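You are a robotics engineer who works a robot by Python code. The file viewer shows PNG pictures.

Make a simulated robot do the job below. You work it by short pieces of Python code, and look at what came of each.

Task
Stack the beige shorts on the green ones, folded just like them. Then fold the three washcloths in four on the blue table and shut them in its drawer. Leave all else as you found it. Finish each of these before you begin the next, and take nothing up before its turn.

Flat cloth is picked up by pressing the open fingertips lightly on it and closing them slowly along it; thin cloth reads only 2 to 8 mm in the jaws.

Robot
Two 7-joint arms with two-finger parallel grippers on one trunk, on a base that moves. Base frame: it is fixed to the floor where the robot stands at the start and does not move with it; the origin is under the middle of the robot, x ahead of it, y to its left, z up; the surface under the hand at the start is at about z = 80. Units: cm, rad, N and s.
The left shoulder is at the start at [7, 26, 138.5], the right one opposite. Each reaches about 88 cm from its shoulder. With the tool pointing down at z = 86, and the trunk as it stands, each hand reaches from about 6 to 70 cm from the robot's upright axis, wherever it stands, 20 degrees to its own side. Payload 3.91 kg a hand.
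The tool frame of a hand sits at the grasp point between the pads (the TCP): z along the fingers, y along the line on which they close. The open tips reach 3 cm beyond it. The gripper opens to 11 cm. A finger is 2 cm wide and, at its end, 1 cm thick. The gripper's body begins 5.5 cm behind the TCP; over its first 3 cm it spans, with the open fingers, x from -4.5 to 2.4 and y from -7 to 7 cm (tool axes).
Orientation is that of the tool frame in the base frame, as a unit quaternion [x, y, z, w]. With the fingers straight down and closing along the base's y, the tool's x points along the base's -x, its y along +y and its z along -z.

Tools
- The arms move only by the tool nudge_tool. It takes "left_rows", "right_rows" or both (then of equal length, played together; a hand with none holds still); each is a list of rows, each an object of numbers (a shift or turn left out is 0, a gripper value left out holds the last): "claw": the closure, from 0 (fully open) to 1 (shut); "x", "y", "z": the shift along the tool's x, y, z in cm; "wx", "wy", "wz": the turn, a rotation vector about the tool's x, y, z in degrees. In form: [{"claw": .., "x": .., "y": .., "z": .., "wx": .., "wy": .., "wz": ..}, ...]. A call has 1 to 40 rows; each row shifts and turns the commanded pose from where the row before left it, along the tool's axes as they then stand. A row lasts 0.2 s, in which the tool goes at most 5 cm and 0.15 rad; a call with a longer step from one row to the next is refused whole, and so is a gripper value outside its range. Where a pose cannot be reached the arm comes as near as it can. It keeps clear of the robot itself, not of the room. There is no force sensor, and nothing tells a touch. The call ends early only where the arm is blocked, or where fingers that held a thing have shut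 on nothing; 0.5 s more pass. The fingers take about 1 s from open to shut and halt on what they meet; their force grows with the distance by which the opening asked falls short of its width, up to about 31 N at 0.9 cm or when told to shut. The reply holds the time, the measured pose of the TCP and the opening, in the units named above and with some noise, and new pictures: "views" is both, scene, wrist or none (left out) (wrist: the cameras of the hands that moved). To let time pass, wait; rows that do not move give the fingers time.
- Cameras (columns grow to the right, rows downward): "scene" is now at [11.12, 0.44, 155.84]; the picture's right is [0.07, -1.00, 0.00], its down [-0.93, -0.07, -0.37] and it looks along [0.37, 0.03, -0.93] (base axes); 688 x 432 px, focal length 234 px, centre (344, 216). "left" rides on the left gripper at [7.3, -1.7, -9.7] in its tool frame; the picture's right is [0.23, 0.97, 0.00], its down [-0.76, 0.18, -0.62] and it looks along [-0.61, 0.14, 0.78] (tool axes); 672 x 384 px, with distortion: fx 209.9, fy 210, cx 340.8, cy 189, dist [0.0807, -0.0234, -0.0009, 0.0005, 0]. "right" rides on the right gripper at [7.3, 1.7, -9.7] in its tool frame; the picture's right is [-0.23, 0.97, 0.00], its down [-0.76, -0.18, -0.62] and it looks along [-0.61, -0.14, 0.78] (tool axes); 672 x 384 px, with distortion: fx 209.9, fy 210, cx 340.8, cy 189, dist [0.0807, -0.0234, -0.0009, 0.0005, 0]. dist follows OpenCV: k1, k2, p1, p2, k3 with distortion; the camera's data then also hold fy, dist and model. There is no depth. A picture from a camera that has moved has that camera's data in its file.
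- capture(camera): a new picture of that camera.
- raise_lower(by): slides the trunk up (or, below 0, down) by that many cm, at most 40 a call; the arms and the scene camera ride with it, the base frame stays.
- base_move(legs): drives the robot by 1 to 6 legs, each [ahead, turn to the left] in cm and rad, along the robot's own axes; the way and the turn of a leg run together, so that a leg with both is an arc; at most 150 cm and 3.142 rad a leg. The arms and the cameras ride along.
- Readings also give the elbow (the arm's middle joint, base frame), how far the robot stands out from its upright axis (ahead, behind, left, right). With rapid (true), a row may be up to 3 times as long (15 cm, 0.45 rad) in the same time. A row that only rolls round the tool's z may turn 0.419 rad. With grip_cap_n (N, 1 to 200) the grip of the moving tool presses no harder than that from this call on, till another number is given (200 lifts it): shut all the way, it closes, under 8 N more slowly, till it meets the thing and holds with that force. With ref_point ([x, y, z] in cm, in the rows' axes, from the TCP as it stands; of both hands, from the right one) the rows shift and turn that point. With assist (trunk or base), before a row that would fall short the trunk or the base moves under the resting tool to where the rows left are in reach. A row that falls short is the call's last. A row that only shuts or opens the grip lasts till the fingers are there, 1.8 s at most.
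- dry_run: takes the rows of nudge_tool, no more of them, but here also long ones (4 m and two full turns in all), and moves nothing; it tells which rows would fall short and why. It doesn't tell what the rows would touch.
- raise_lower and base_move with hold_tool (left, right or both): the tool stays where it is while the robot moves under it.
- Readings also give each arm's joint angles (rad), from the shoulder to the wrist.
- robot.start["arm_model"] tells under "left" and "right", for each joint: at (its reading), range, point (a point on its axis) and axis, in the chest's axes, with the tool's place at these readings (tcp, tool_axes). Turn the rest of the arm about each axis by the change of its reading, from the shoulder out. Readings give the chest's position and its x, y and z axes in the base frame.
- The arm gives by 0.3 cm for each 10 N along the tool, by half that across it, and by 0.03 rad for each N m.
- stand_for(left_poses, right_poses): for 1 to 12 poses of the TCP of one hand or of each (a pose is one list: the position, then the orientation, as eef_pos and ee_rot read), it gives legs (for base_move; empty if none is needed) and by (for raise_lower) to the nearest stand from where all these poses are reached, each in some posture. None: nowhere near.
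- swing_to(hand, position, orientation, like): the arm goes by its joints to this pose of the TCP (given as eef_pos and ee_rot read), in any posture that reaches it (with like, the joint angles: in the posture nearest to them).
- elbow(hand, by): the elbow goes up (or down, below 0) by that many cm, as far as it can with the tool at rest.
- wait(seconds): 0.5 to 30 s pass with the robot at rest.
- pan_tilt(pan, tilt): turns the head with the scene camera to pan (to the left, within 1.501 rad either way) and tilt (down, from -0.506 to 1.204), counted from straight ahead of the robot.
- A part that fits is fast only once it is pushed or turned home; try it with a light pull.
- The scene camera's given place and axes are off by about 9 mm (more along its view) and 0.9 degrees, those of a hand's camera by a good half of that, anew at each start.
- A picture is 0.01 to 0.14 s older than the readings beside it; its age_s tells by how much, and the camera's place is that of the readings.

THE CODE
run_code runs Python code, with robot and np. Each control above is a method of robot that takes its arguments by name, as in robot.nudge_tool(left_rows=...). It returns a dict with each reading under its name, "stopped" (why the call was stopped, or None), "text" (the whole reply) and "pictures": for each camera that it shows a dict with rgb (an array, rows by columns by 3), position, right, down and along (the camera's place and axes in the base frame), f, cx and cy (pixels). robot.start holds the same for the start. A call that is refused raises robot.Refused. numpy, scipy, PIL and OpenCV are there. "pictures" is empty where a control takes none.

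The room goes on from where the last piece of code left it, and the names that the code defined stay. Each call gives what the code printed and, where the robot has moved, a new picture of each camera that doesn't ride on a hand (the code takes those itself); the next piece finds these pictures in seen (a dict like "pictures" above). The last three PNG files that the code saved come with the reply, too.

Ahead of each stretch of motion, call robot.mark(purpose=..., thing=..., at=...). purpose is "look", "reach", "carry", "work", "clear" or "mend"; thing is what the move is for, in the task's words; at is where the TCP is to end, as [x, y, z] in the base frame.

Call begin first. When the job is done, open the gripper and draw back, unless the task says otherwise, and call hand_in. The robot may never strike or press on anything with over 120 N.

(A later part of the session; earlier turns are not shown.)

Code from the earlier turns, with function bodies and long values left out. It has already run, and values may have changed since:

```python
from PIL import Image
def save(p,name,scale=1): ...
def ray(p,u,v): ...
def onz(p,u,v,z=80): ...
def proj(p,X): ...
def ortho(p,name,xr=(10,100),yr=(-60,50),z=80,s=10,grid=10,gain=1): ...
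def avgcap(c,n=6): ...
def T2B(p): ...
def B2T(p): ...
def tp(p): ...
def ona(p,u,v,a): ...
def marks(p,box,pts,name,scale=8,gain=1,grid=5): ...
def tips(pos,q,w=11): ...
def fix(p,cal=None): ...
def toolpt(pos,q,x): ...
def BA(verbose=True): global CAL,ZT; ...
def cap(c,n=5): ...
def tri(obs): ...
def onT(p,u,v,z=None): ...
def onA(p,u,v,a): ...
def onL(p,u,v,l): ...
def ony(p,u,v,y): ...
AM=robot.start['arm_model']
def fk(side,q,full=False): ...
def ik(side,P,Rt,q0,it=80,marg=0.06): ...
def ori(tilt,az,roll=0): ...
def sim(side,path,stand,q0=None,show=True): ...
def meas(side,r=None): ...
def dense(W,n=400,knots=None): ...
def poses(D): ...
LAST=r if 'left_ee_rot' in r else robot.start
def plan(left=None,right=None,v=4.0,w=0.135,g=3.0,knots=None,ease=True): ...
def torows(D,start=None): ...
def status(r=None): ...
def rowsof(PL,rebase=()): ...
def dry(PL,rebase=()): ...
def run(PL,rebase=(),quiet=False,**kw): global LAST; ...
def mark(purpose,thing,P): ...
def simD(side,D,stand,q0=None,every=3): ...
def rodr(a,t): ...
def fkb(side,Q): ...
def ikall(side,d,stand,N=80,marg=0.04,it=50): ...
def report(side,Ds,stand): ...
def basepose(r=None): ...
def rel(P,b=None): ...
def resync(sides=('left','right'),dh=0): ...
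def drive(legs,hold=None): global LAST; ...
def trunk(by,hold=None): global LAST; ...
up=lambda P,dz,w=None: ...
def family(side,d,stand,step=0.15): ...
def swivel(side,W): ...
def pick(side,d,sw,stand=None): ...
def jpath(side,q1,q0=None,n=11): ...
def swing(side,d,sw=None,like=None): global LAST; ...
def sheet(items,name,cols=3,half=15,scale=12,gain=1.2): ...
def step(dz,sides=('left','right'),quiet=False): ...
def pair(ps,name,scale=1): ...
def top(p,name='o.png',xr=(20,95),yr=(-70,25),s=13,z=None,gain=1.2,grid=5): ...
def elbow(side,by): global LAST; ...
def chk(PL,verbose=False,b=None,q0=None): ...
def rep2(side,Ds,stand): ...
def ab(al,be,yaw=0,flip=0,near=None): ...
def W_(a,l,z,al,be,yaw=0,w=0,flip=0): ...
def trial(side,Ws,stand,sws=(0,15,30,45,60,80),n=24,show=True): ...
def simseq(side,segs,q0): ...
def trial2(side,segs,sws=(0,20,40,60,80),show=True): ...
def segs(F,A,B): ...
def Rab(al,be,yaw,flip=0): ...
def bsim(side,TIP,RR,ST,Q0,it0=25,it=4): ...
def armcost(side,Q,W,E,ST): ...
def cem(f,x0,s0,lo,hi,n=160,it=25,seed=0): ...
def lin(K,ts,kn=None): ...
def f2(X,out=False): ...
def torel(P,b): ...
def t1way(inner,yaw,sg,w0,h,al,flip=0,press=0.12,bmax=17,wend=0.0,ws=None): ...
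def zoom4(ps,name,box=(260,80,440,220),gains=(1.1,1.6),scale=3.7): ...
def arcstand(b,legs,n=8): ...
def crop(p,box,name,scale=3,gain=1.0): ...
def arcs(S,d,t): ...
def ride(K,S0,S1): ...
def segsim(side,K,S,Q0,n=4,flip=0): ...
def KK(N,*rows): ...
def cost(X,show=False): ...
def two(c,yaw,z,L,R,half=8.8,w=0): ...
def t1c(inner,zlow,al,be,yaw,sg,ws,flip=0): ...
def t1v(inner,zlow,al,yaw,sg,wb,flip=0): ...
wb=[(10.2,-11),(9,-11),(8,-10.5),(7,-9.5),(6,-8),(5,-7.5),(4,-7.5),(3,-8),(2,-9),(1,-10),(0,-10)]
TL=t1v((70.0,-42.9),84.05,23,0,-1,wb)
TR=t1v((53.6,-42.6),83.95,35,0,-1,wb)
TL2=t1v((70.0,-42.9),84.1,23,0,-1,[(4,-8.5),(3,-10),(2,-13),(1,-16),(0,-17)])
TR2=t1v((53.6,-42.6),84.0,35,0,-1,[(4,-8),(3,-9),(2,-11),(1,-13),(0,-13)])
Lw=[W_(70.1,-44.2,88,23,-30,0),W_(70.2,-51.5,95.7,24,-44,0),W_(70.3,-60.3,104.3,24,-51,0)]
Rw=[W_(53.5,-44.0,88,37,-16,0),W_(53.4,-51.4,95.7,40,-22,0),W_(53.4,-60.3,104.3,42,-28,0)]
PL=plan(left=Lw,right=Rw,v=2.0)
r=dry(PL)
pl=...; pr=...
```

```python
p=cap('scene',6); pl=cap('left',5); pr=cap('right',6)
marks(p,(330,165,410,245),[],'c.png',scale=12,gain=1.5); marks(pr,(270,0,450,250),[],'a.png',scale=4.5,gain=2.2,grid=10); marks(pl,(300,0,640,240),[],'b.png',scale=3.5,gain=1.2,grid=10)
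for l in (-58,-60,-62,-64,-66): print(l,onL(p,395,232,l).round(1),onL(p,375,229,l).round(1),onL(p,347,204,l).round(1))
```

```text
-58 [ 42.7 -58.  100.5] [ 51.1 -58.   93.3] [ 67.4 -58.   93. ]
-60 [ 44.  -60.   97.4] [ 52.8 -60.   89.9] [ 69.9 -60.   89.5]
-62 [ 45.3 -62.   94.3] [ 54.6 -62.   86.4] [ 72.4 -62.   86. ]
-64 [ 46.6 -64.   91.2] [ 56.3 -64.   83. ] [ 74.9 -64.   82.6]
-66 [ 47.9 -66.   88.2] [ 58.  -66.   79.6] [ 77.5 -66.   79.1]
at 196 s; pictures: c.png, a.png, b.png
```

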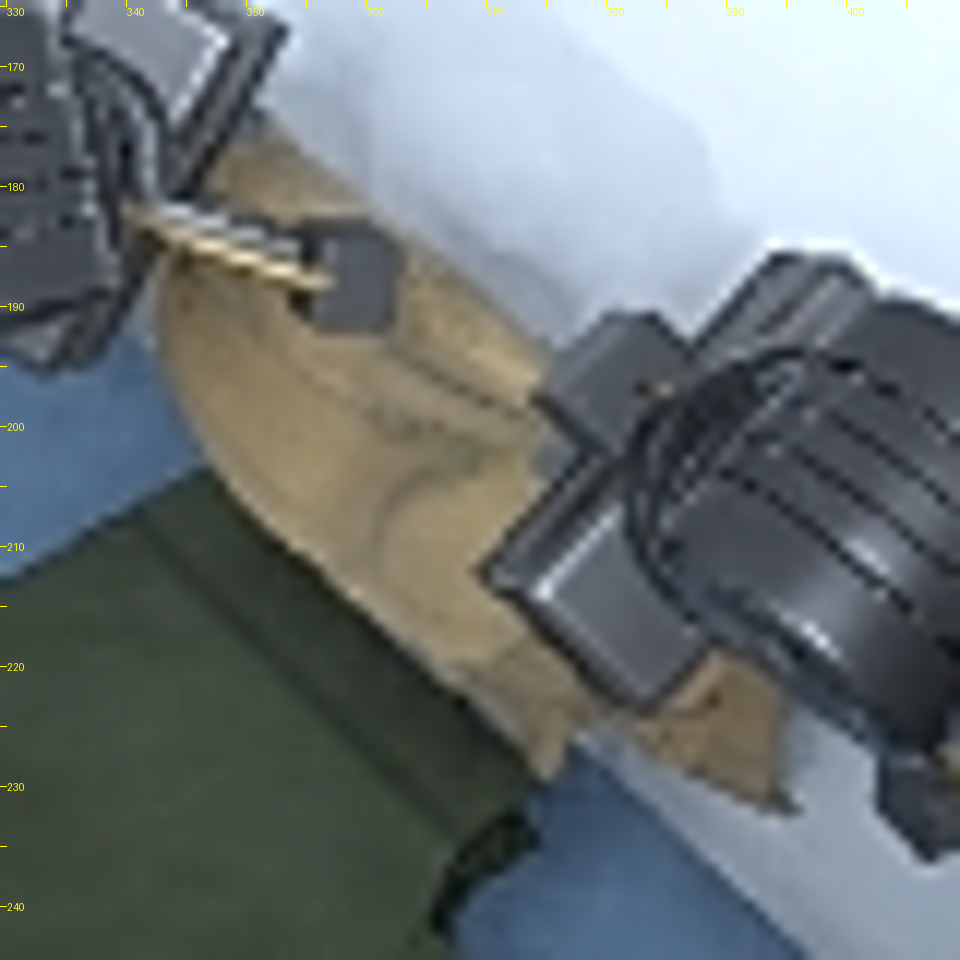

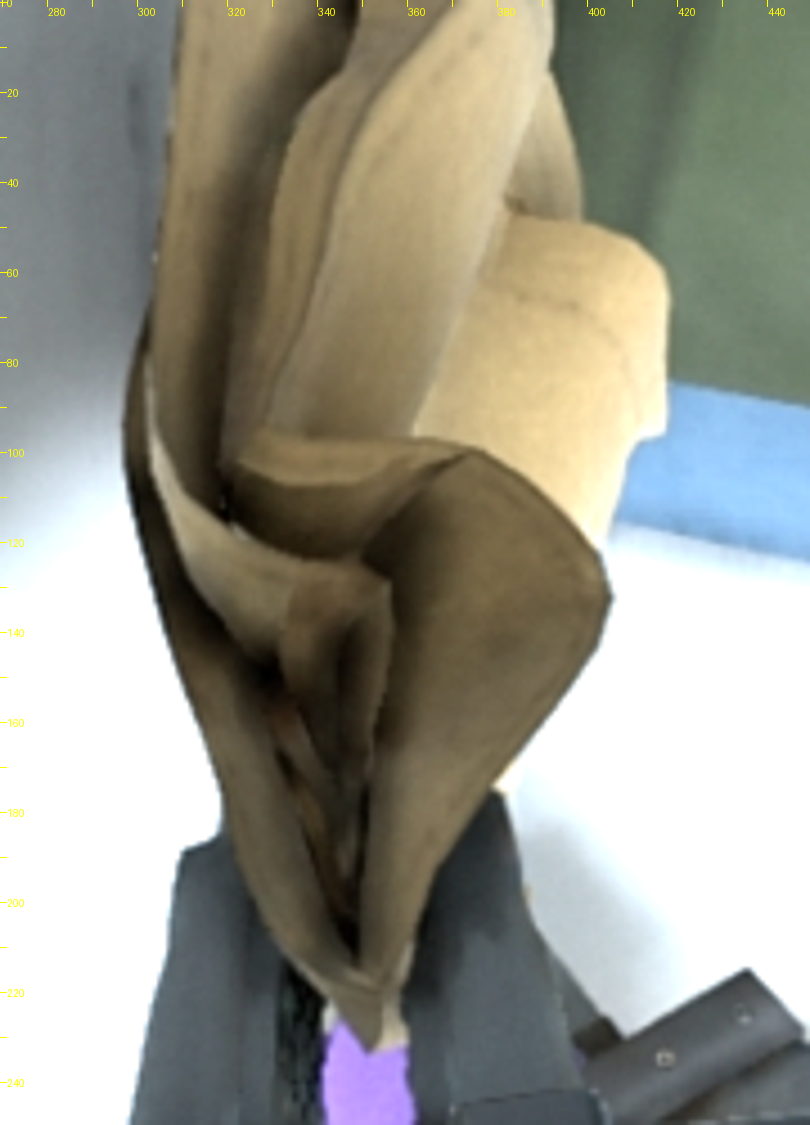

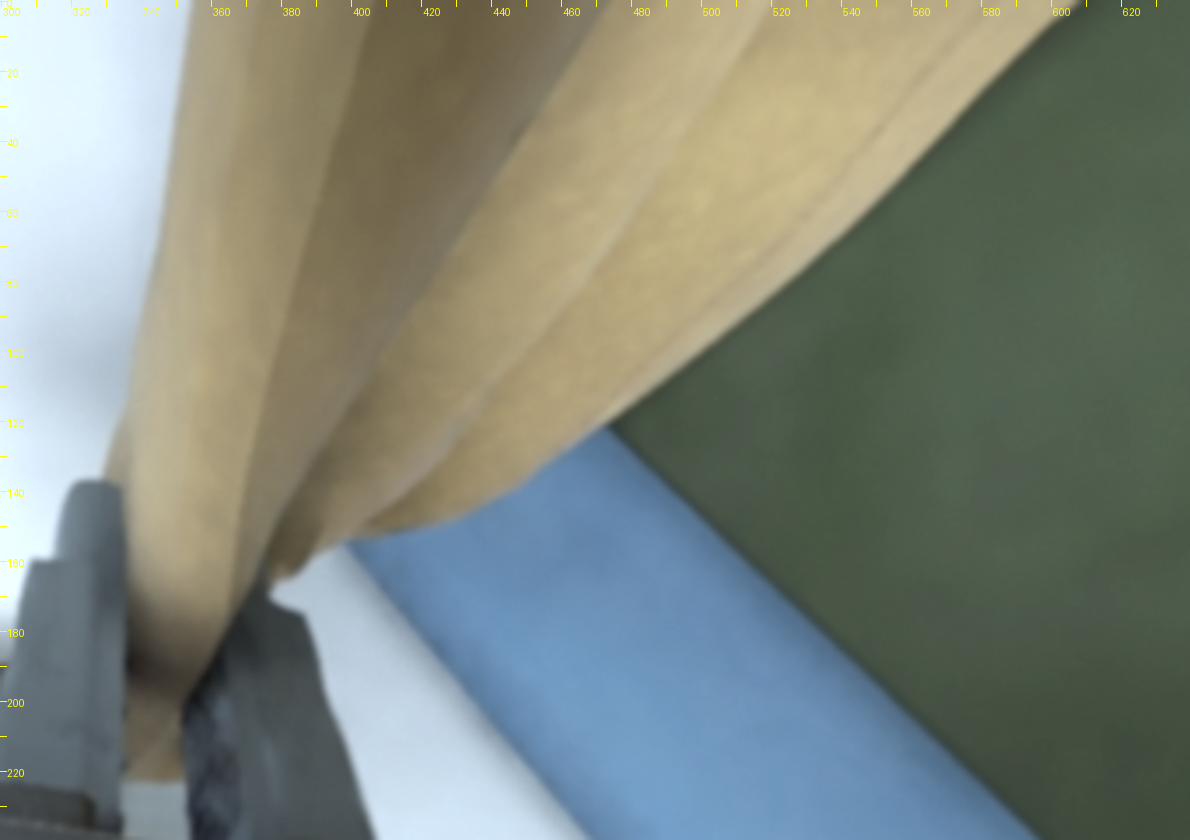

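```python
Lw=[W_(70.2,-56,100.2,24,-48,0),W_(70.1,-50.3,95,24,-42,0),W_(70.1,-44.3,88.6,23,-28,0),W_(70.0,-41.8,85.4,23,-16,0)]
Rw=[W_(53.4,-56,100.2,42,-25,0),W_(53.4,-50.3,95,40,-21,0),W_(53.5,-44.3,88.6,37,-15,0),W_(53.6,-41.6,85.6,35,-12,0)]
PL=plan(left=Lw,right=Rw,v=2.0)
ok=chk(PL); r=dry(PL)
if 'every row' in r['text']:
    run(PL)
    p=cap('scene',3); pl=cap('left',2); pr=cap('right',4); pair([pl,pr],'w.png'); marks(pr,(100,40,470,260),[],'a.png',scale=3.5,gain=2.0,grid=10); top(p,'o.png',xr=(35,85),yr=(-70,-25),s=16,z=84,gain=1.5)
```

```text
left n 14 err 0.0 elbow l -16..-7 zmin 119 end [ 53. -11. 119.] wrist lmin -45 amax 62 camz 94.9 j2min 0.03 margin j2 0.45 qend [ 0.92  0.13 -1.23  0.74 -0.6  -0.72  2.31]
right n 14 err 0.0 elbow l -52..-42 zmin 107 end [ 10. -42. 107.] wrist lmin -54 amax 41 camz 91.6 j2min -0.02 margin j2 0.38 qend [ 0.4  -0.02 -0.91  1.26  0.07 -0.97  0.16]
  !! right arm may change posture
rows 14
every row is in reach
left tip [ 70.04 -41.97  85.37] err [ 0.04 -0.17 -0.03] rot [-0.2  0.1 -0.2] w 1.09 elb [ 53. -11. 119.] q [ 0.92  0.13 -1.22  0.72 -0.58 -0.71  2.28]
right tip [ 53.62 -41.77  85.57] err [ 0.02 -0.17 -0.03] rot [ 0.  -0.1  0.2] w 1.1 elb [ 10. -42. 108.] q [ 0.39 -0.02 -0.9   1.25  0.07 -0.96  0.14]
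base [ 6.1 -9.9] -38.2 chest z 141.58 t 199.6 stopped None
at 200 s; pictures: scene, w.png, a.png, o.png
```

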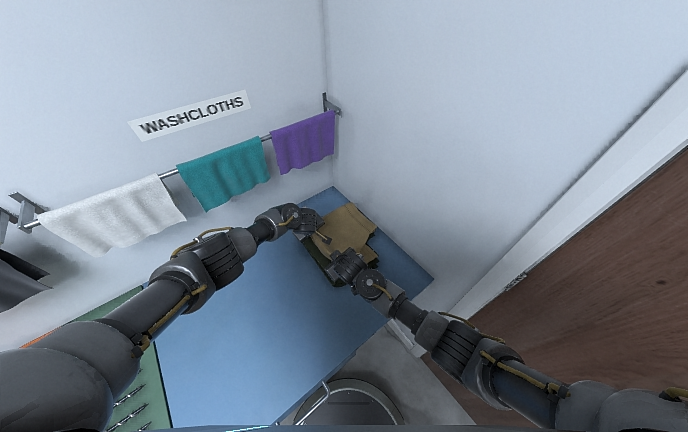

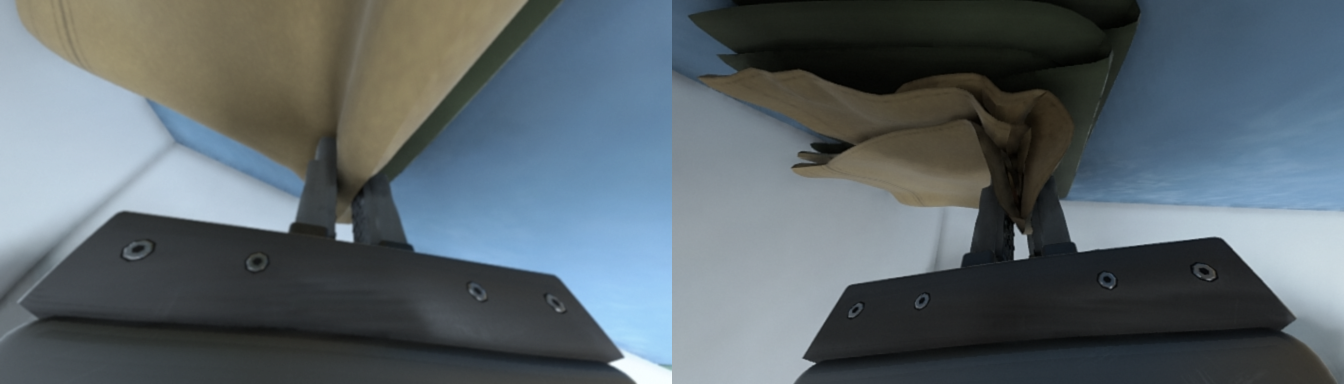

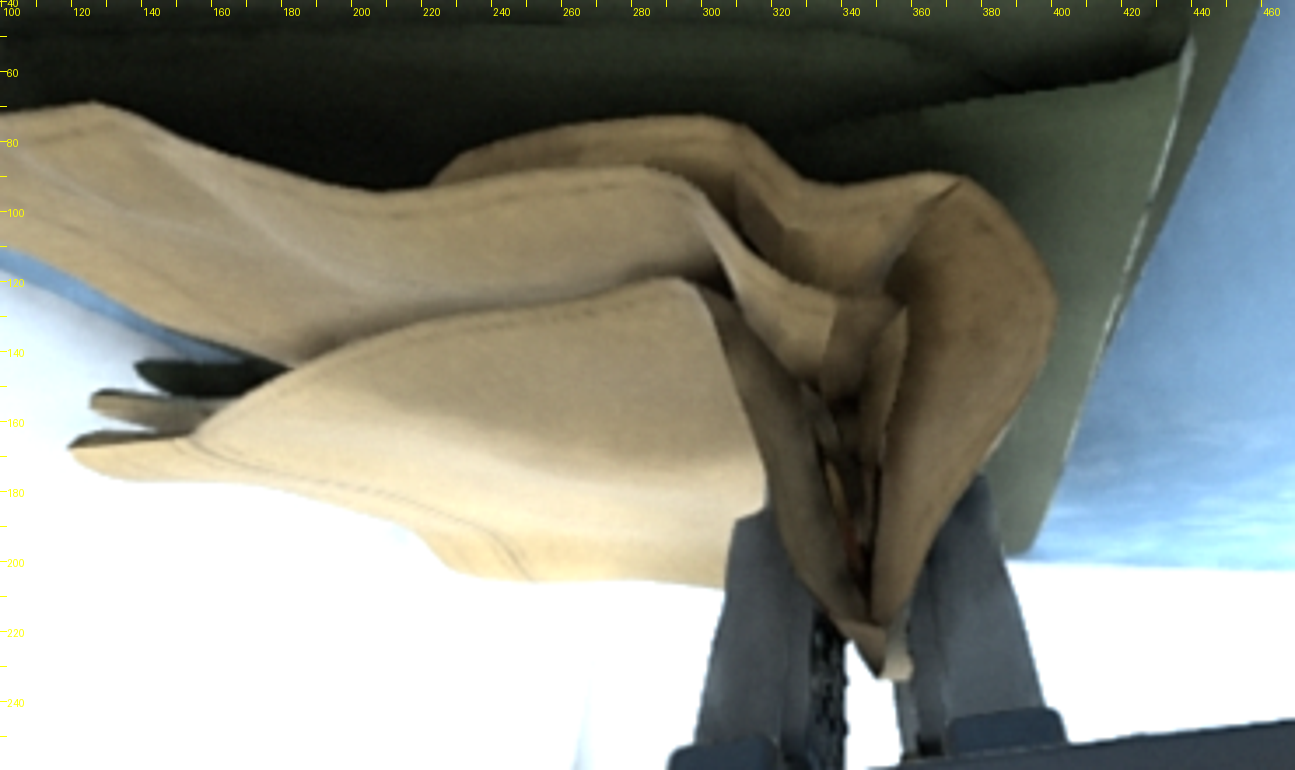

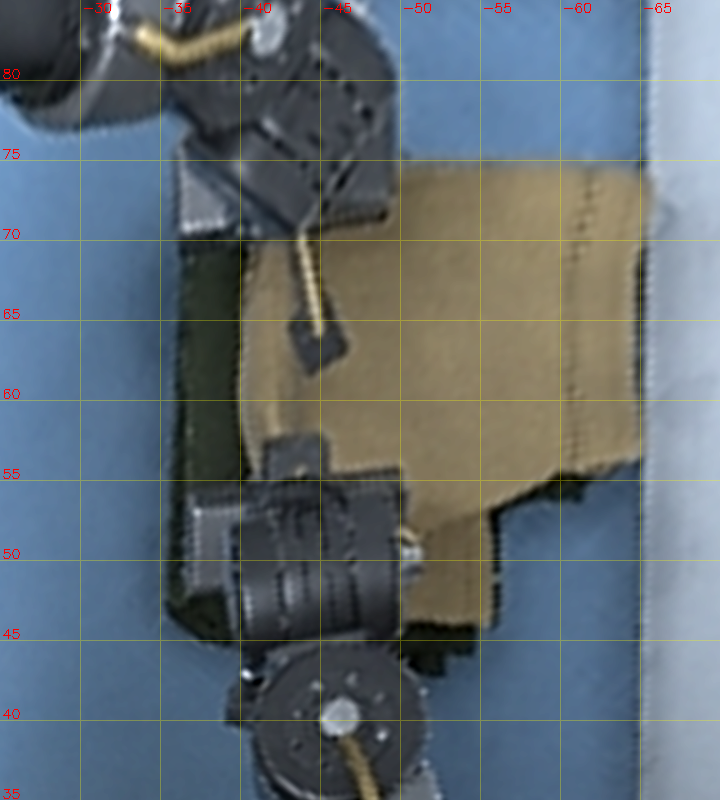

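```python
PL=plan(left=[W_(70.0,-41.8,85.1,23,-15,0,3.0)],right=[W_(53.6,-41.6,85.3,35,-12,0,3.0)],g=1.0,ease=False); run(PL,quiet=True)
pr=cap('right',3); a=marks(pr,(240,60,460,260),[],None,scale=3.2,gain=2.0,grid=10)
PL=plan(left=[W_(69.9,-41.6,86.7,23,-14,0,3.0)],right=[W_(53.5,-41.4,86.9,35,-12,0,3.0)],v=0.9,ease=False); run(PL)
pl=cap('left',2); pr=cap('right',4); pair([pl,pr],'w.png'); b=marks(pr,(240,60,460,260),[],None,scale=3.2,gain=2.0,grid=10)
im=Image.new('RGB',(1410,640)); im.paste(a,(0,0)); im.paste(b,(705,0)); im.save('a.png')
```

```text
left tip [ 69.94 -41.56  86.68] err [ 0.04  0.04 -0.02] rot [-0.3 -0.  -0.1] w 3.02 elb [ 54. -11. 120.] q [ 0.92  0.14 -1.19  0.77 -0.65 -0.78  2.3 ]
right tip [ 53.5  -41.47  86.88] err [ 0.   -0.07 -0.02] rot [-0.  -0.  -0.3] w 3.01 elb [ 10. -42. 107.] q [ 0.39 -0.02 -0.9   1.3   0.08 -1.01  0.14]
base [ 6.1 -9.9] -38.2 chest z 141.58 t 202.3 stopped None
at 202 s; pictures: scene, w.png, a.png
```

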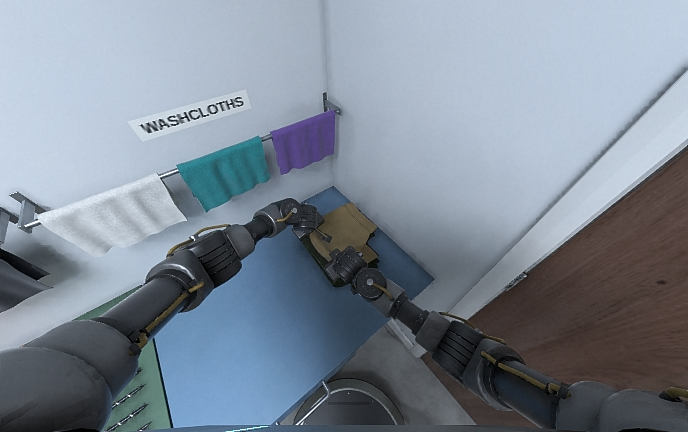

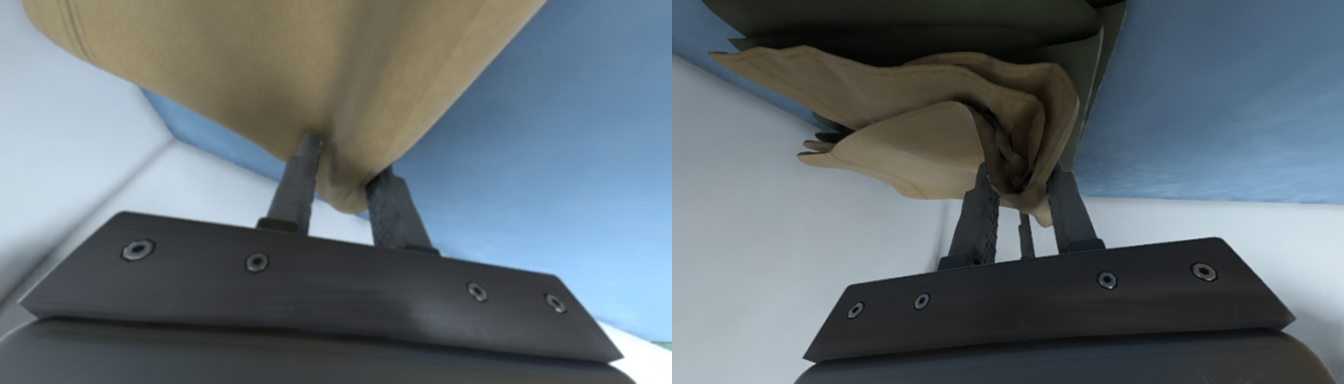

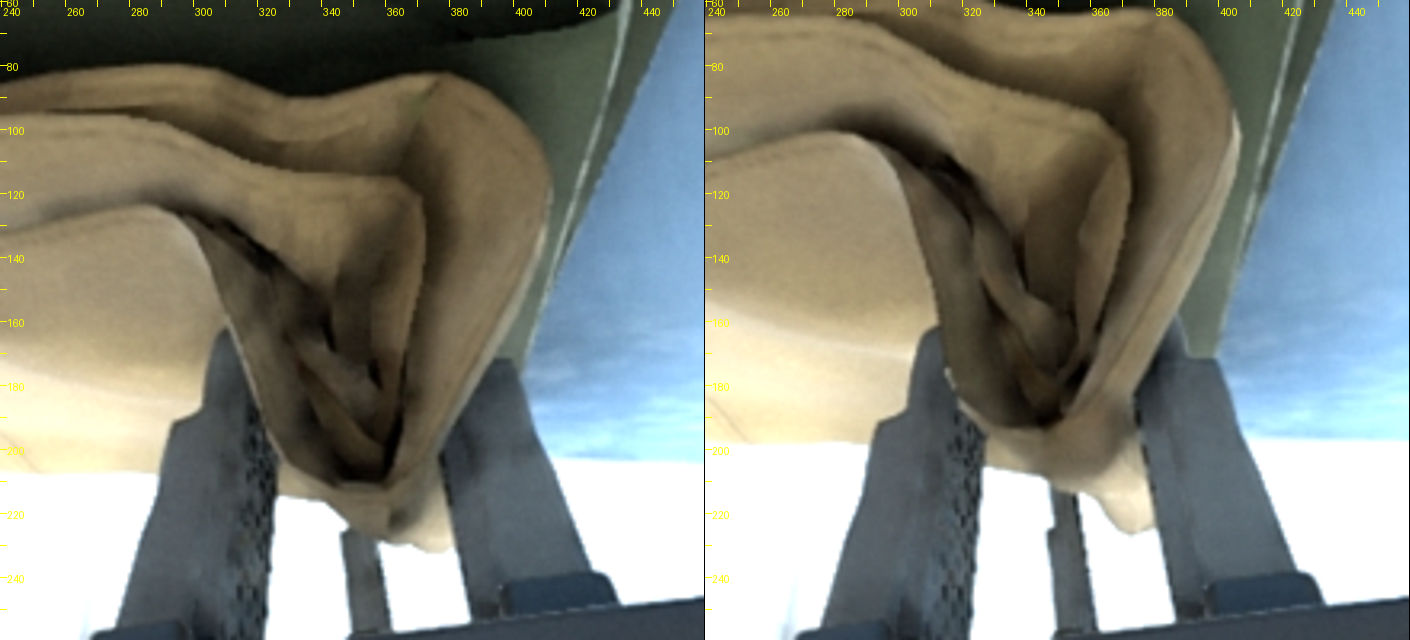

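```python
PL=plan(left=[W_(69.9,-41.7,86.6,23,-14,0,0)],right=[W_(53.5,-41.5,86.8,35,-12,0,0)],g=0.8,ease=False); run(PL)
wl,wr=LAST['left_width'],LAST['right_width']
if 0.55<wl<1.05 and 0.55<wr<1.05:
    Lw=[W_(70.1,-44.0,90,23,-30,0),W_(70.2,-51.5,97.3,24,-44,0),W_(70.3,-60.3,106,24,-51,0)]
    Rw=[W_(53.5,-43.9,90,37,-16,0),W_(53.4,-51.4,97.3,40,-22,0),W_(53.4,-60.3,106,42,-28,0)]
    PL=plan(left=Lw,right=Rw,v=2.0); ok=chk(PL); run(PL)
p=cap('scene',2); pl=cap('left',2); pr=cap('right',2); pair([pl,pr],'w.png'); marks(p,(320,160,420,270),[],'c.png',scale=9,gain=1.5)
```

```text
left tip [ 69.97 -41.65  86.61] err [0.07 0.05 0.01] rot [ 0.3 -0.  -0.1] w 0.88 elb [ 53. -11. 120.] q [ 0.93  0.13 -1.18  0.75 -0.65 -0.78  2.29]
right tip [ 53.52 -41.57  86.76] err [ 0.02 -0.07 -0.04] rot [-0.2  0.  -0.2] w 0.97 elb [ 10. -42. 107.] q [ 0.39 -0.02 -0.9   1.3   0.08 -1.    0.14]
base [ 6.1 -9.9] -38.2 chest z 141.58 t 204.8 stopped None
left n 15 err 0.0 elbow l -15..-6 zmin 119 end [ 54. -15. 124.] wrist lmin -45 amax 62 camz 96.1 j2min 0.04 margin j2 0.45 qend [ 1.06  0.04 -1.1   0.83 -0.32 -0.54  2.35]
right n 15 err 0.0 elbow l -51..-42 zmin 107 end [  9. -51. 110.] wrist lmin -54 amax 41 camz 92.8 j2min -0.02 margin j2 0.39 qend [ 0.52  0.16 -0.53  1.66 -0.26 -1.22  0.  ]
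left tip [ 70.3  -60.44 105.97] err [-0.   -0.14 -0.03] rot [ 0.4  0.1 -0. ] w 0.89 elb [ 54. -16. 124.] q [ 1.07  0.04 -1.12  0.82 -0.34 -0.53  2.38]
right tip [ 53.51 -60.46 105.85] err [ 0.11 -0.16 -0.15] rot [ 0.3  0.  -0.1] w 0.95 elb [ 10. -51. 110.] q [ 0.53  0.16 -0.53  1.65 -0.28 -1.22  0.02]
base [ 6.1 -9.9] -38.0 chest z 141.47 t 208.3 stopped None
at 209 s; pictures: scene, w.png, c.png
```

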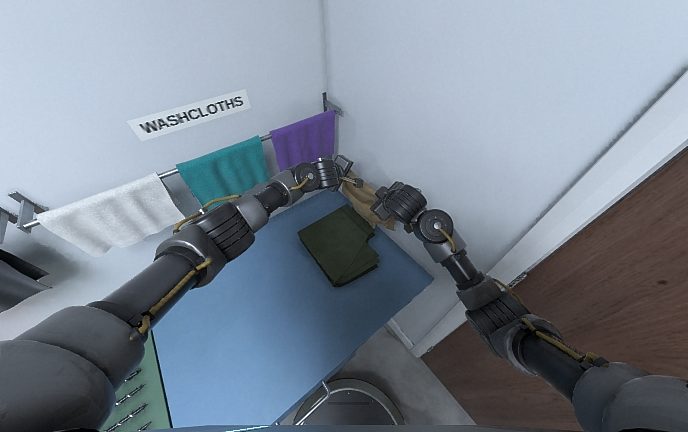

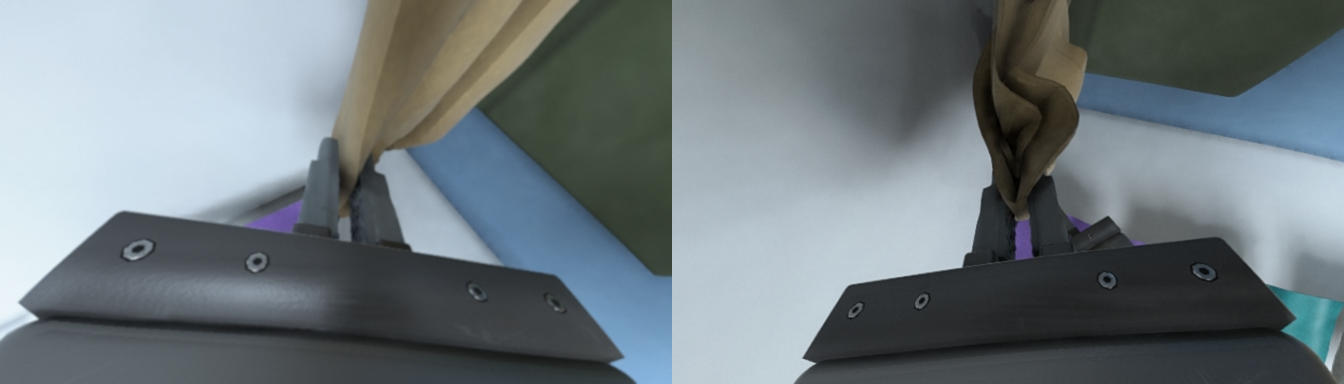

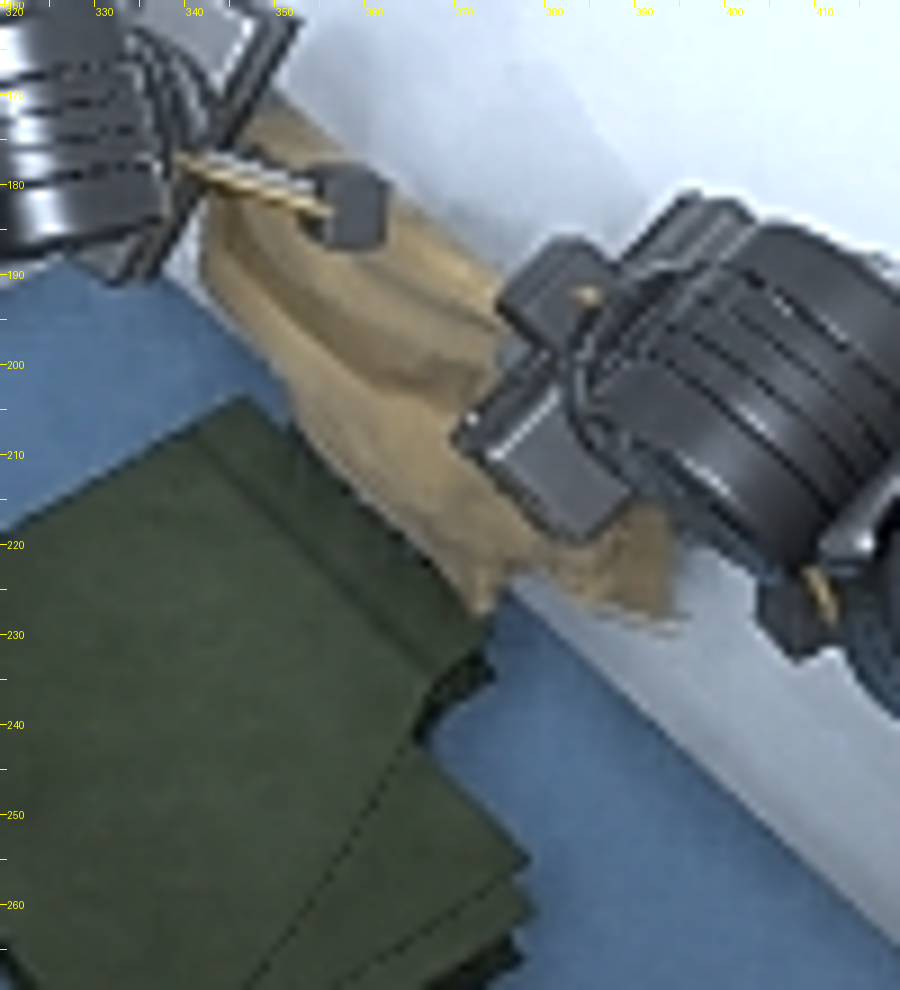

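```python
p=cap('scene',6); pl=cap('left',5); pr=cap('right',6)
marks(p,(330,160,410,240),[],'c.png',scale=12,gain=1.5); marks(pr,(270,0,450,250),[],'a.png',scale=4.5,gain=2.2,grid=10); marks(pl,(300,0,640,240),[],'b.png',scale=3.5,gain=1.2,grid=10)
for l in (-58,-60,-62,-64,-66,-68): print(l,onL(p,394,228,l).round(1),onL(p,373,228,l).round(1),onL(p,342,190,l).round(1),onL(p,351,202,l).round(1))
```

```text
-58 [ 43.5 -58.  101.8] [ 52.2 -58.   92.8] [ 70.4 -58.   98.3] [ 64.9 -58.   96.1]
-60 [ 44.8 -60.   98.8] [ 53.9 -60.   89.4] [ 73.1 -60.   95.1] [ 67.3 -60.   92.8]
-62 [ 46.1 -62.   95.8] [ 55.7 -62.   85.9] [ 75.8 -62.   91.9] [ 69.7 -62.   89.5]
-64 [ 47.4 -64.   92.8] [ 57.4 -64.   82.4] [ 78.5 -64.   88.7] [ 72.1 -64.   86.2]
-66 [ 48.7 -66.   89.8] [ 59.2 -66.   79. ] [ 81.2 -66.   85.5] [ 74.5 -66.   82.9]
-68 [ 50.1 -68.   86.8] [ 61.  -68.   75.5] [ 83.9 -68.   82.3] [ 76.9 -68.   79.6]
at 210 s; pictures: c.png, a.png, b.png
```

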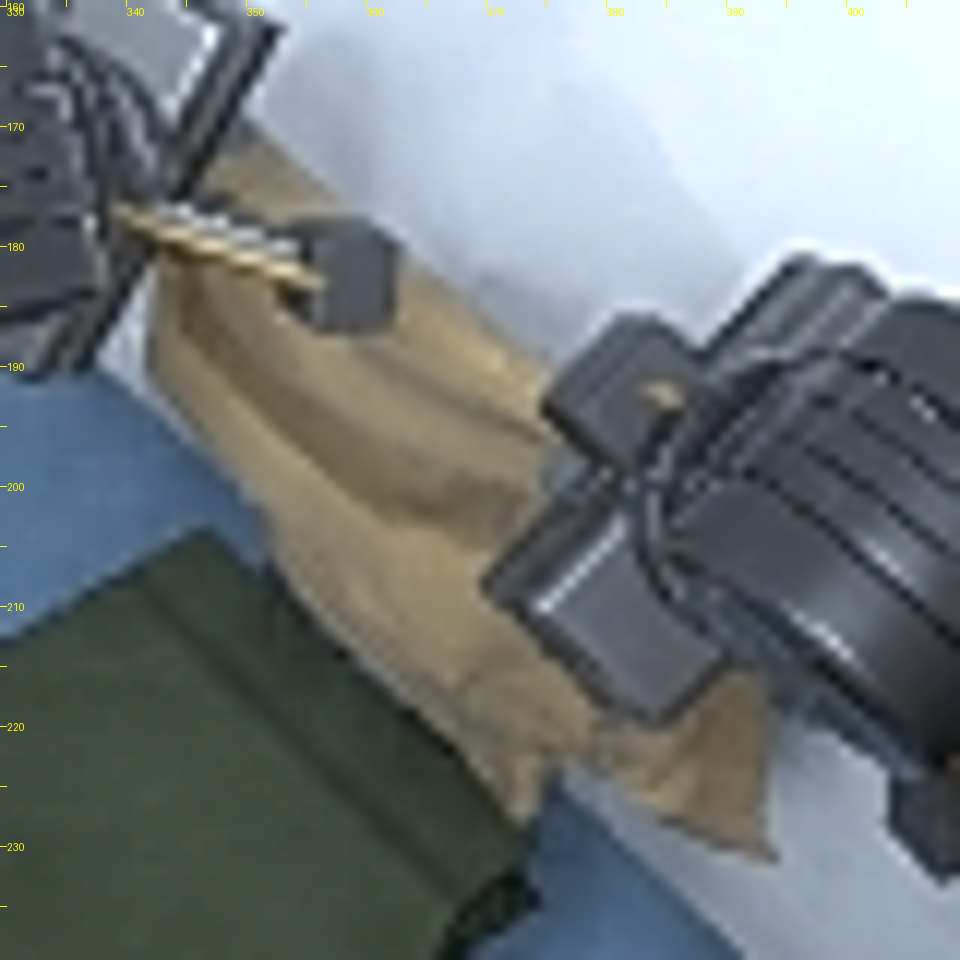

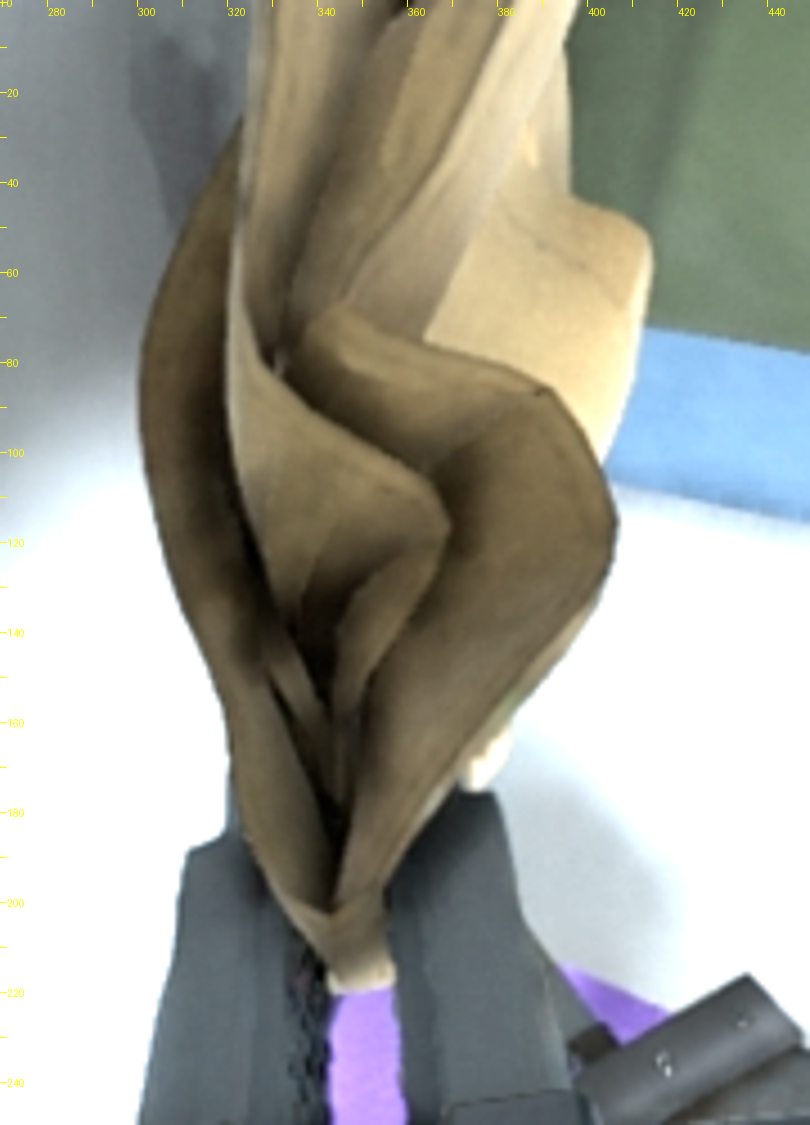

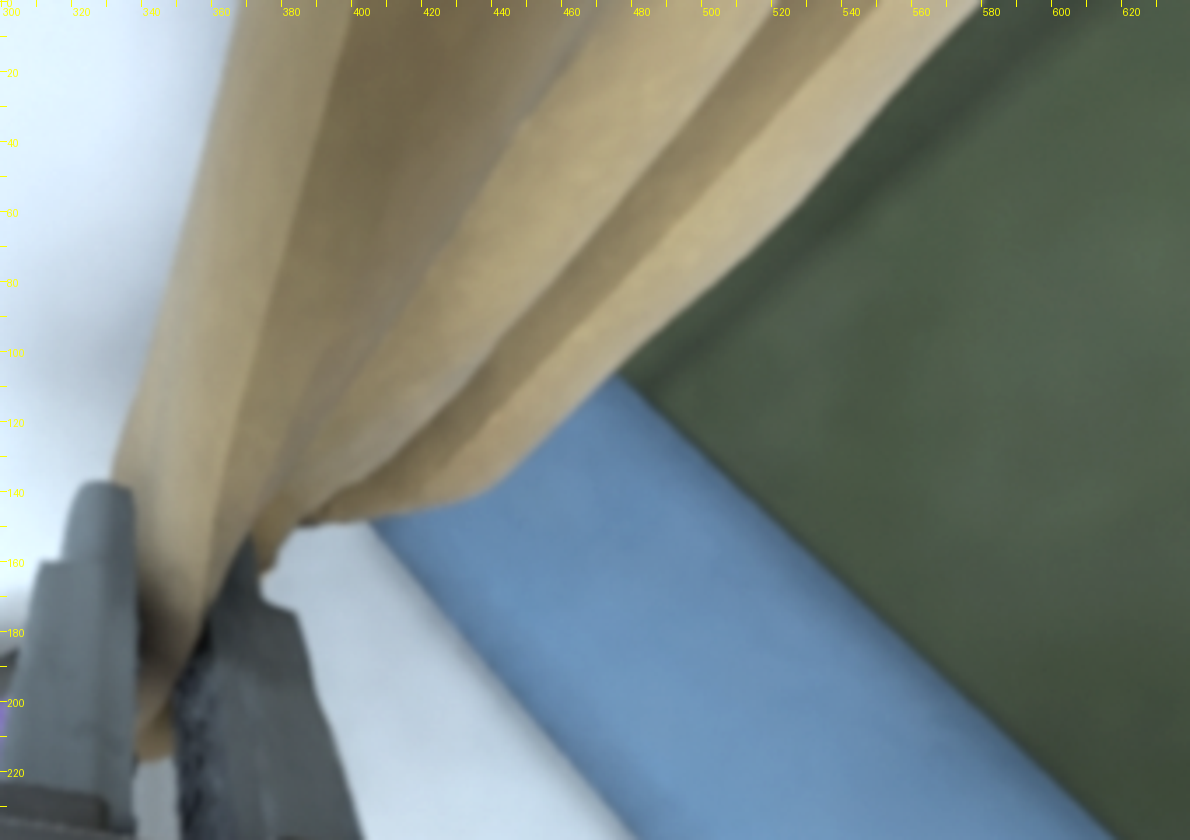

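```python
Lw=[W_(70.4,-56,102,24,-48,0),W_(70.4,-50.3,96.6,24,-43,0),W_(70.4,-44.0,90,23,-36,0),W_(70.4,-40.2,85.8,23,-34,0)]
Rw=[W_(53.6,-56,102,42,-25,0),W_(53.7,-50.3,96.6,40,-21,0),W_(53.8,-44.0,90,38,-19,0),W_(53.9,-40.2,86.0,37,-19,0)]
PL=plan(left=Lw,right=Rw,v=2.0)
ok=chk(PL); r=dry(PL)
if 'every row' in r['text']:
    run(PL,quiet=True)
    PL=plan(left=[W_(70.4,-39.0,85.9,23,-28,0,3.5),W_(70.3,-37.3,86.4,23,-18,0,8)],right=[W_(53.9,-39.0,86.1,37,-16,0,3.5),W_(53.8,-37.3,86.6,36,-13,0,8)],v=1.3,g=1.2); chk(PL); run(PL)
    p=cap('scene',3); pl=cap('left',2); pr=cap('right',4); pair([pl,pr],'w.png'); marks(pr,(100,20,470,240),[],'a.png',scale=3.5,gain=2.0,grid=10); top(p,'o.png',xr=(35,85),yr=(-70,-25),s=16,z=84,gain=1.5)
```

```text
left n 16 err 0.0 elbow l -15..-2 zmin 116 end [ 55.  -2. 116.] wrist lmin -45 amax 62 camz 94.5 j2min 0.05 margin j2 0.47 qend [ 0.79  0.35 -1.26  1.05 -0.3  -0.56  2.32]
right n 16 err 0.0 elbow l -52..-43 zmin 108 end [ 11. -43. 108.] wrist lmin -54 amax 41 camz 91.1 j2min -0.02 margin j2 0.39 qend [ 0.45 -0.02 -1.14  1.24  0.29 -0.97  0.14]
rows 16
every row is in reach
left n 8 err 0.0 elbow l -5..-2 zmin 117 end [ 56.  -5. 118.] wrist lmin -31 amax 63 camz 94.5 j2min 0.31 margin j7 0.61 qend [ 0.87  0.31 -1.22  1.03 -0.64 -0.77  2.39]
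right n 8 err 0.0 elbow l -43..-41 zmin 107 end [ 11. -41. 107.] wrist lmin -35 amax 41 camz 91.1 j2min -0.05 margin j2 0.35 qend [ 0.4  -0.05 -1.04  1.28  0.2  -1.01  0.15]
  !! right arm may change posture
left tip [ 70.36 -37.3   86.43] err [ 0.06 -0.    0.03] rot [-0.1 -0.2 -0.1] w 8.03 elb [ 56.  -5. 118.] q [ 0.86  0.31 -1.2   1.03 -0.63 -0.78  2.38]
right tip [ 53.78 -37.37  86.58] err [-0.02 -0.07 -0.02] rot [0.2 0.  0.3] w 7.99 elb [ 11. -41. 107.] q [ 0.39 -0.05 -1.03  1.29  0.19 -1.01  0.15]
base [ 6.1 -9.9] -38.2 chest z 141.51 t 215.4 stopped None
at 215 s; pictures: scene, w.png, a.png, o.png
```

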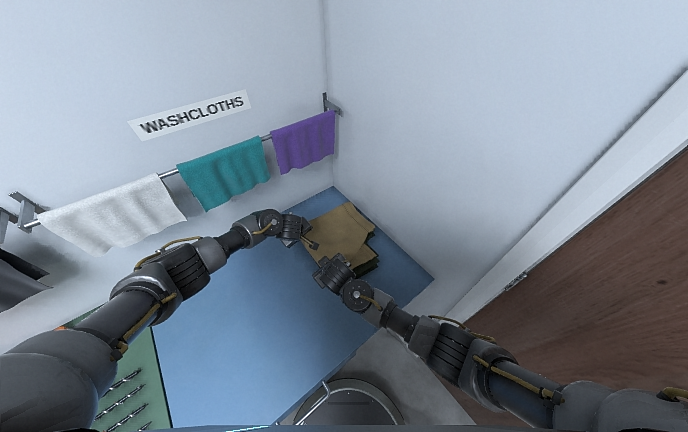

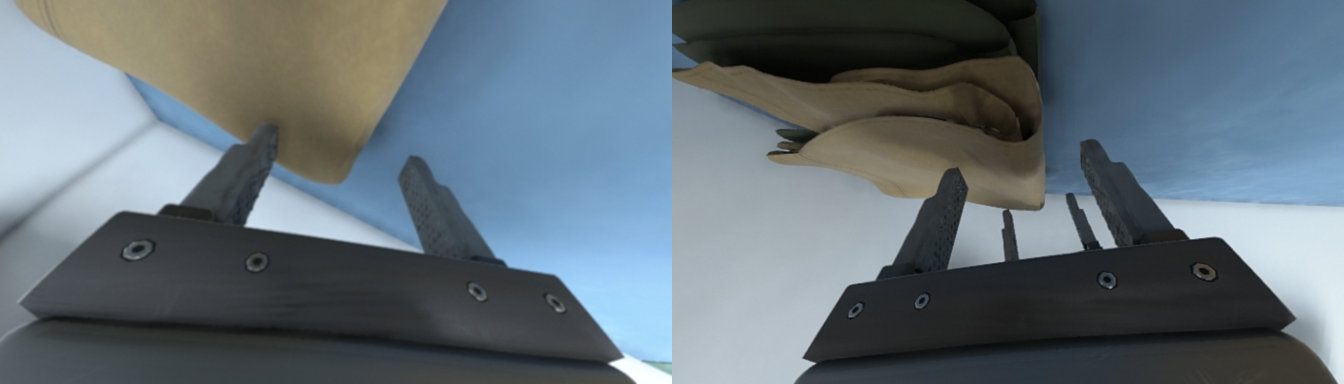

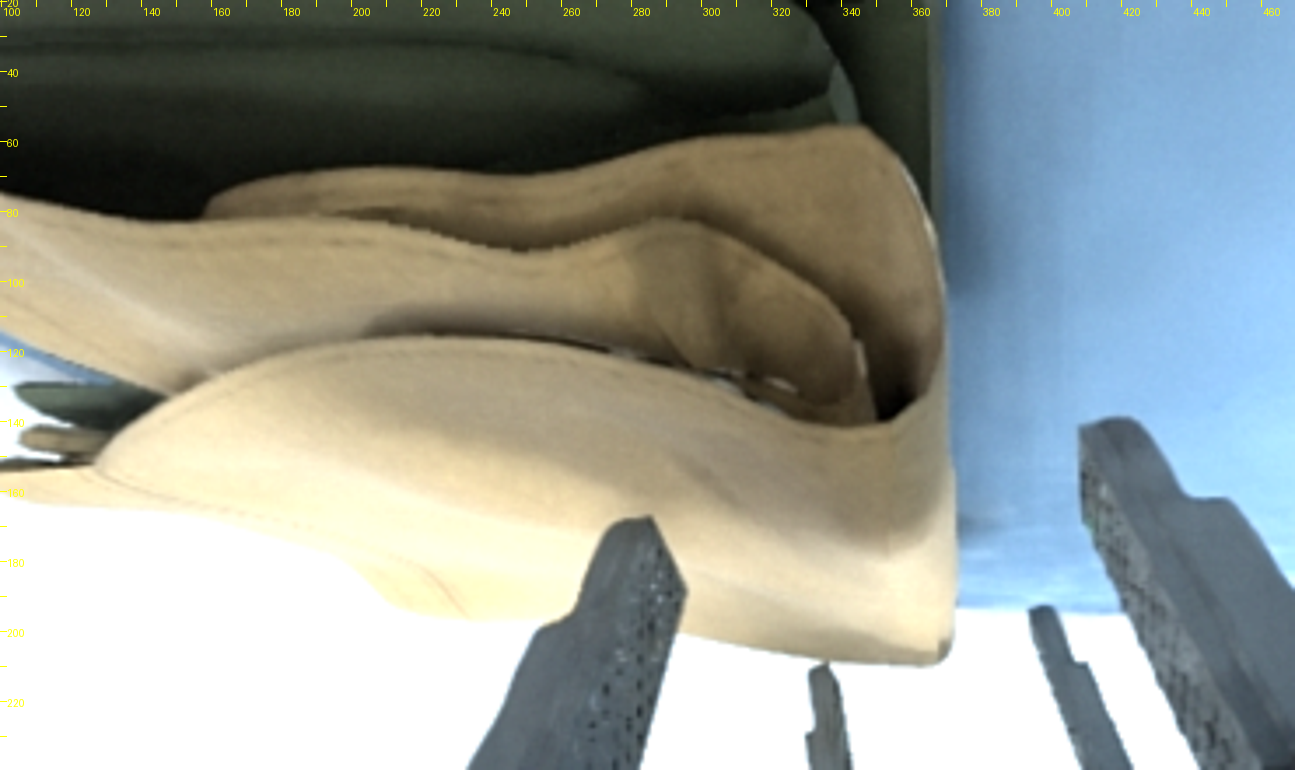

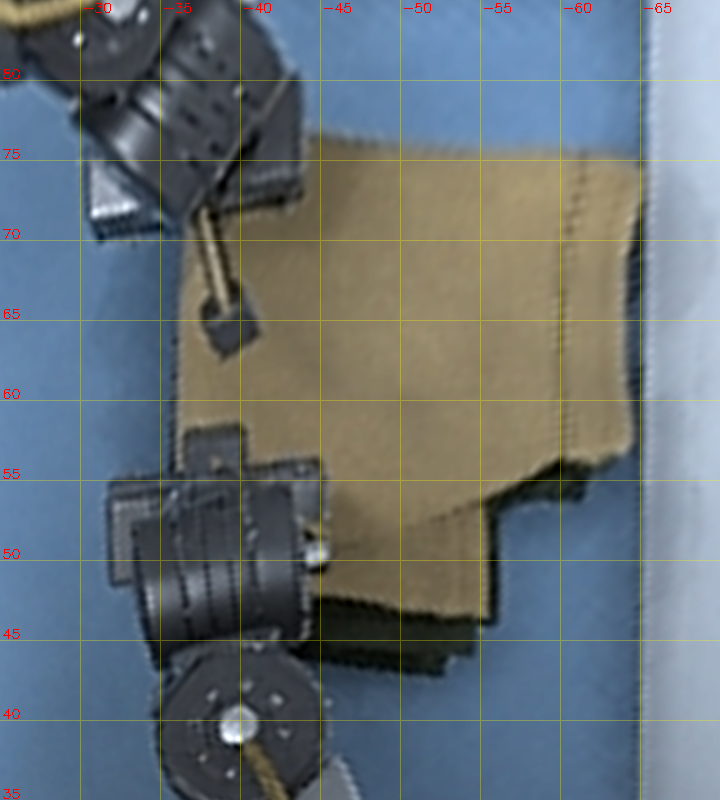

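```python
pA=cap('scene',8)
marks(pA,(20,100,350,260),[],'a.png',scale=4.5,gain=1.1,grid=10)
for nm,uv in dict(wBL=(100,254),wBR=(187,219),wTL=(38,213),wTR=(158,174),tBL=(205,210),tBR=(270,179),pBL=(281,174),pBR=(334,152)).items():
    print(nm,[onA(pA,*uv,a).round(1).tolist() for a in (81,83)])
```

```text
wBL [[81.0, 12.0, 109.8], [83.0, 13.0, 108.1]]
wBR [[81.0, -8.5, 108.3], [83.0, -8.2, 106.6]]
wTL [[81.0, 11.8, 125.7], [83.0, 12.8, 124.6]]
wTR [[81.0, -9.9, 124.6], [83.0, -9.6, 123.4]]
tBL [[81.0, -13.8, 108.5], [83.0, -13.7, 106.9]]
tBR [[81.0, -35.6, 109.0], [83.0, -36.2, 107.3]]
pBL [[81.0, -39.8, 108.9], [83.0, -40.5, 107.3]]
pBR [[81.0, -62.5, 108.0], [83.0, -63.9, 106.3]]
at 215 s; pictures: a.png
```

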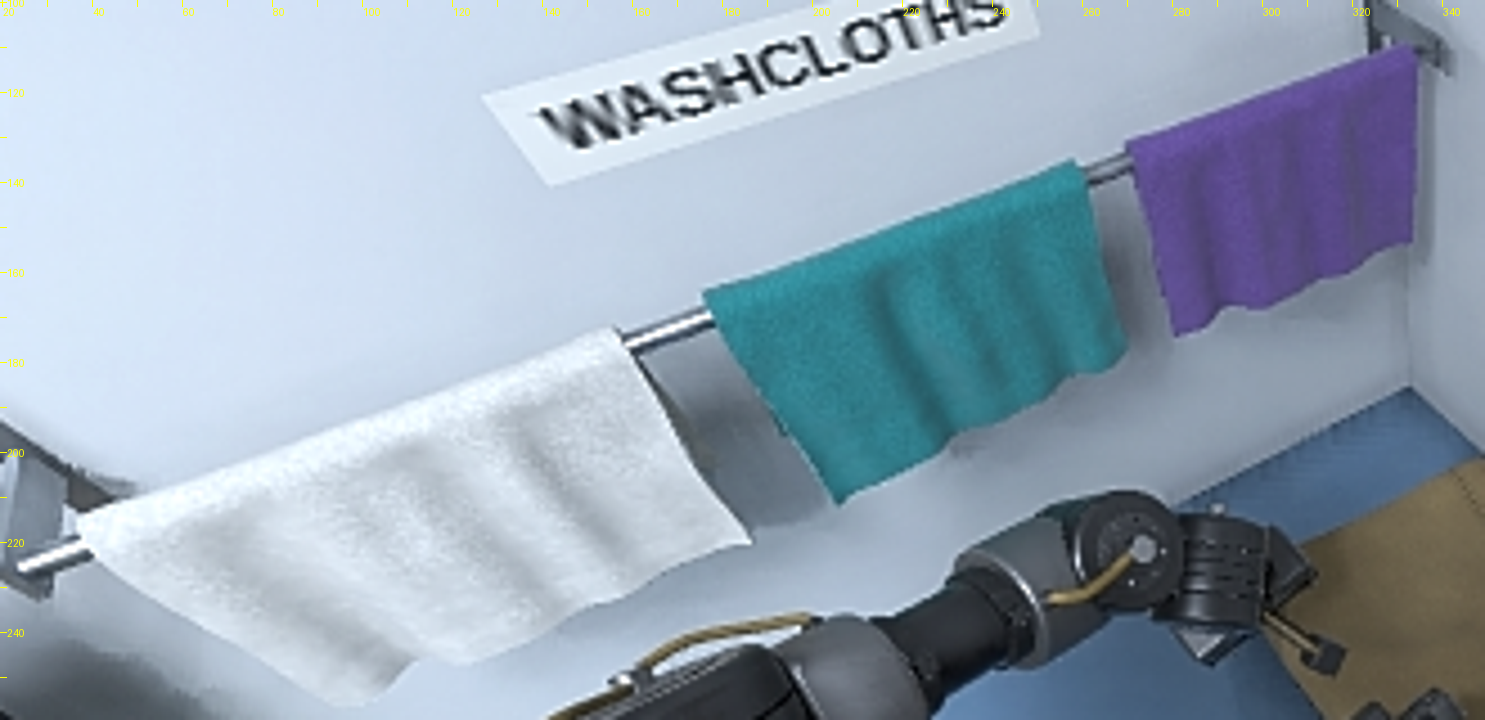

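```python
print(np.round(AM['left']['range'],2).tolist()); print(np.round(AM['right']['range'],2).tolist())
for ro in (90,-90):
    R=ori(120,0,ro); print(ro,'x',R[:,0].round(2),'y',R[:,1].round(2))
for st in [(2,-3,0,141.5),(2,-3,0,130),(-4,0,0,130)]:
    print('stand',st)
    for ro in (90,-90):
        print(' roll',ro)
        rep2('left',[np.array([83,10,109,120,-10,ro,0])],st); rep2('right',[np.array([83,-7,109,120,15,ro,0])],st)
```

```text
[[-1.15, 2.97], [-0.4, 2.57], [-2.57, 2.57], [0.03, 2.51], [-1.47, 1.47], [-2.01, 2.01], [-3.0, 3.0]]
[[-1.15, 2.97], [-0.4, 2.57], [-2.57, 2.57], [0.03, 2.51], [-1.47, 1.47], [-2.01, 2.01], [-3.0, 3.0]]
90 x [ 0.  1. -0.] y [-0.5   0.    0.87]
-90 x [ 0. -1. -0.] y [ 0.5   0.   -0.87]
stand (2, -3, 0, 141.5)
 roll 90
  left [ 83  10 109 120] NONE 1.8
  right [ 83  -7 109 120] NONE 3.0
 roll -90
  left [ 83  10 109 120] NONE 1.8
  right [ 83  -7 109 120] NONE 3.0
stand (2, -3, 0, 130)
 roll 90
  left [ 83  10 109 120] m0.20 sw31 [ 0.83  0.05 -1.08  0.67  0.91  0.3  -0.68] elb [ 38.  22. 105.] sw range (np.float64(10.0), np.float64(59.0))
  right [ 83  -7 109 120] m0.01 sw10 [ 0.8  -0.14 -0.72  0.61  0.6   0.55  2.13] elb [ 37. -22. 106.] sw range None
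 roll -90
  left [ 83  10 109 120] m0.20 sw31 [ 0.83  0.05 -1.08  0.66  0.91  0.29  2.47] elb [ 38.  22. 105.] sw range (np.float64(11.0), np.float64(31.0))
  right [ 83  -7 109 120] m0.01 sw10 [ 0.8  -0.14 -0.72  0.6   0.6   0.55 -1.02] elb [ 37. -22. 106.] sw range None
stand (-4, 0, 0, 130)
 roll 90
  left [ 83  10 109 120] NONE 1.1
  right [ 83  -7 109 120] NONE 1.7
 roll -90
  left [ 83  10 109 120] NONE 1.1
  right [ 83  -7 109 120] NONE 1.7
at 215 s; pictures: none, as the robot has not moved
```

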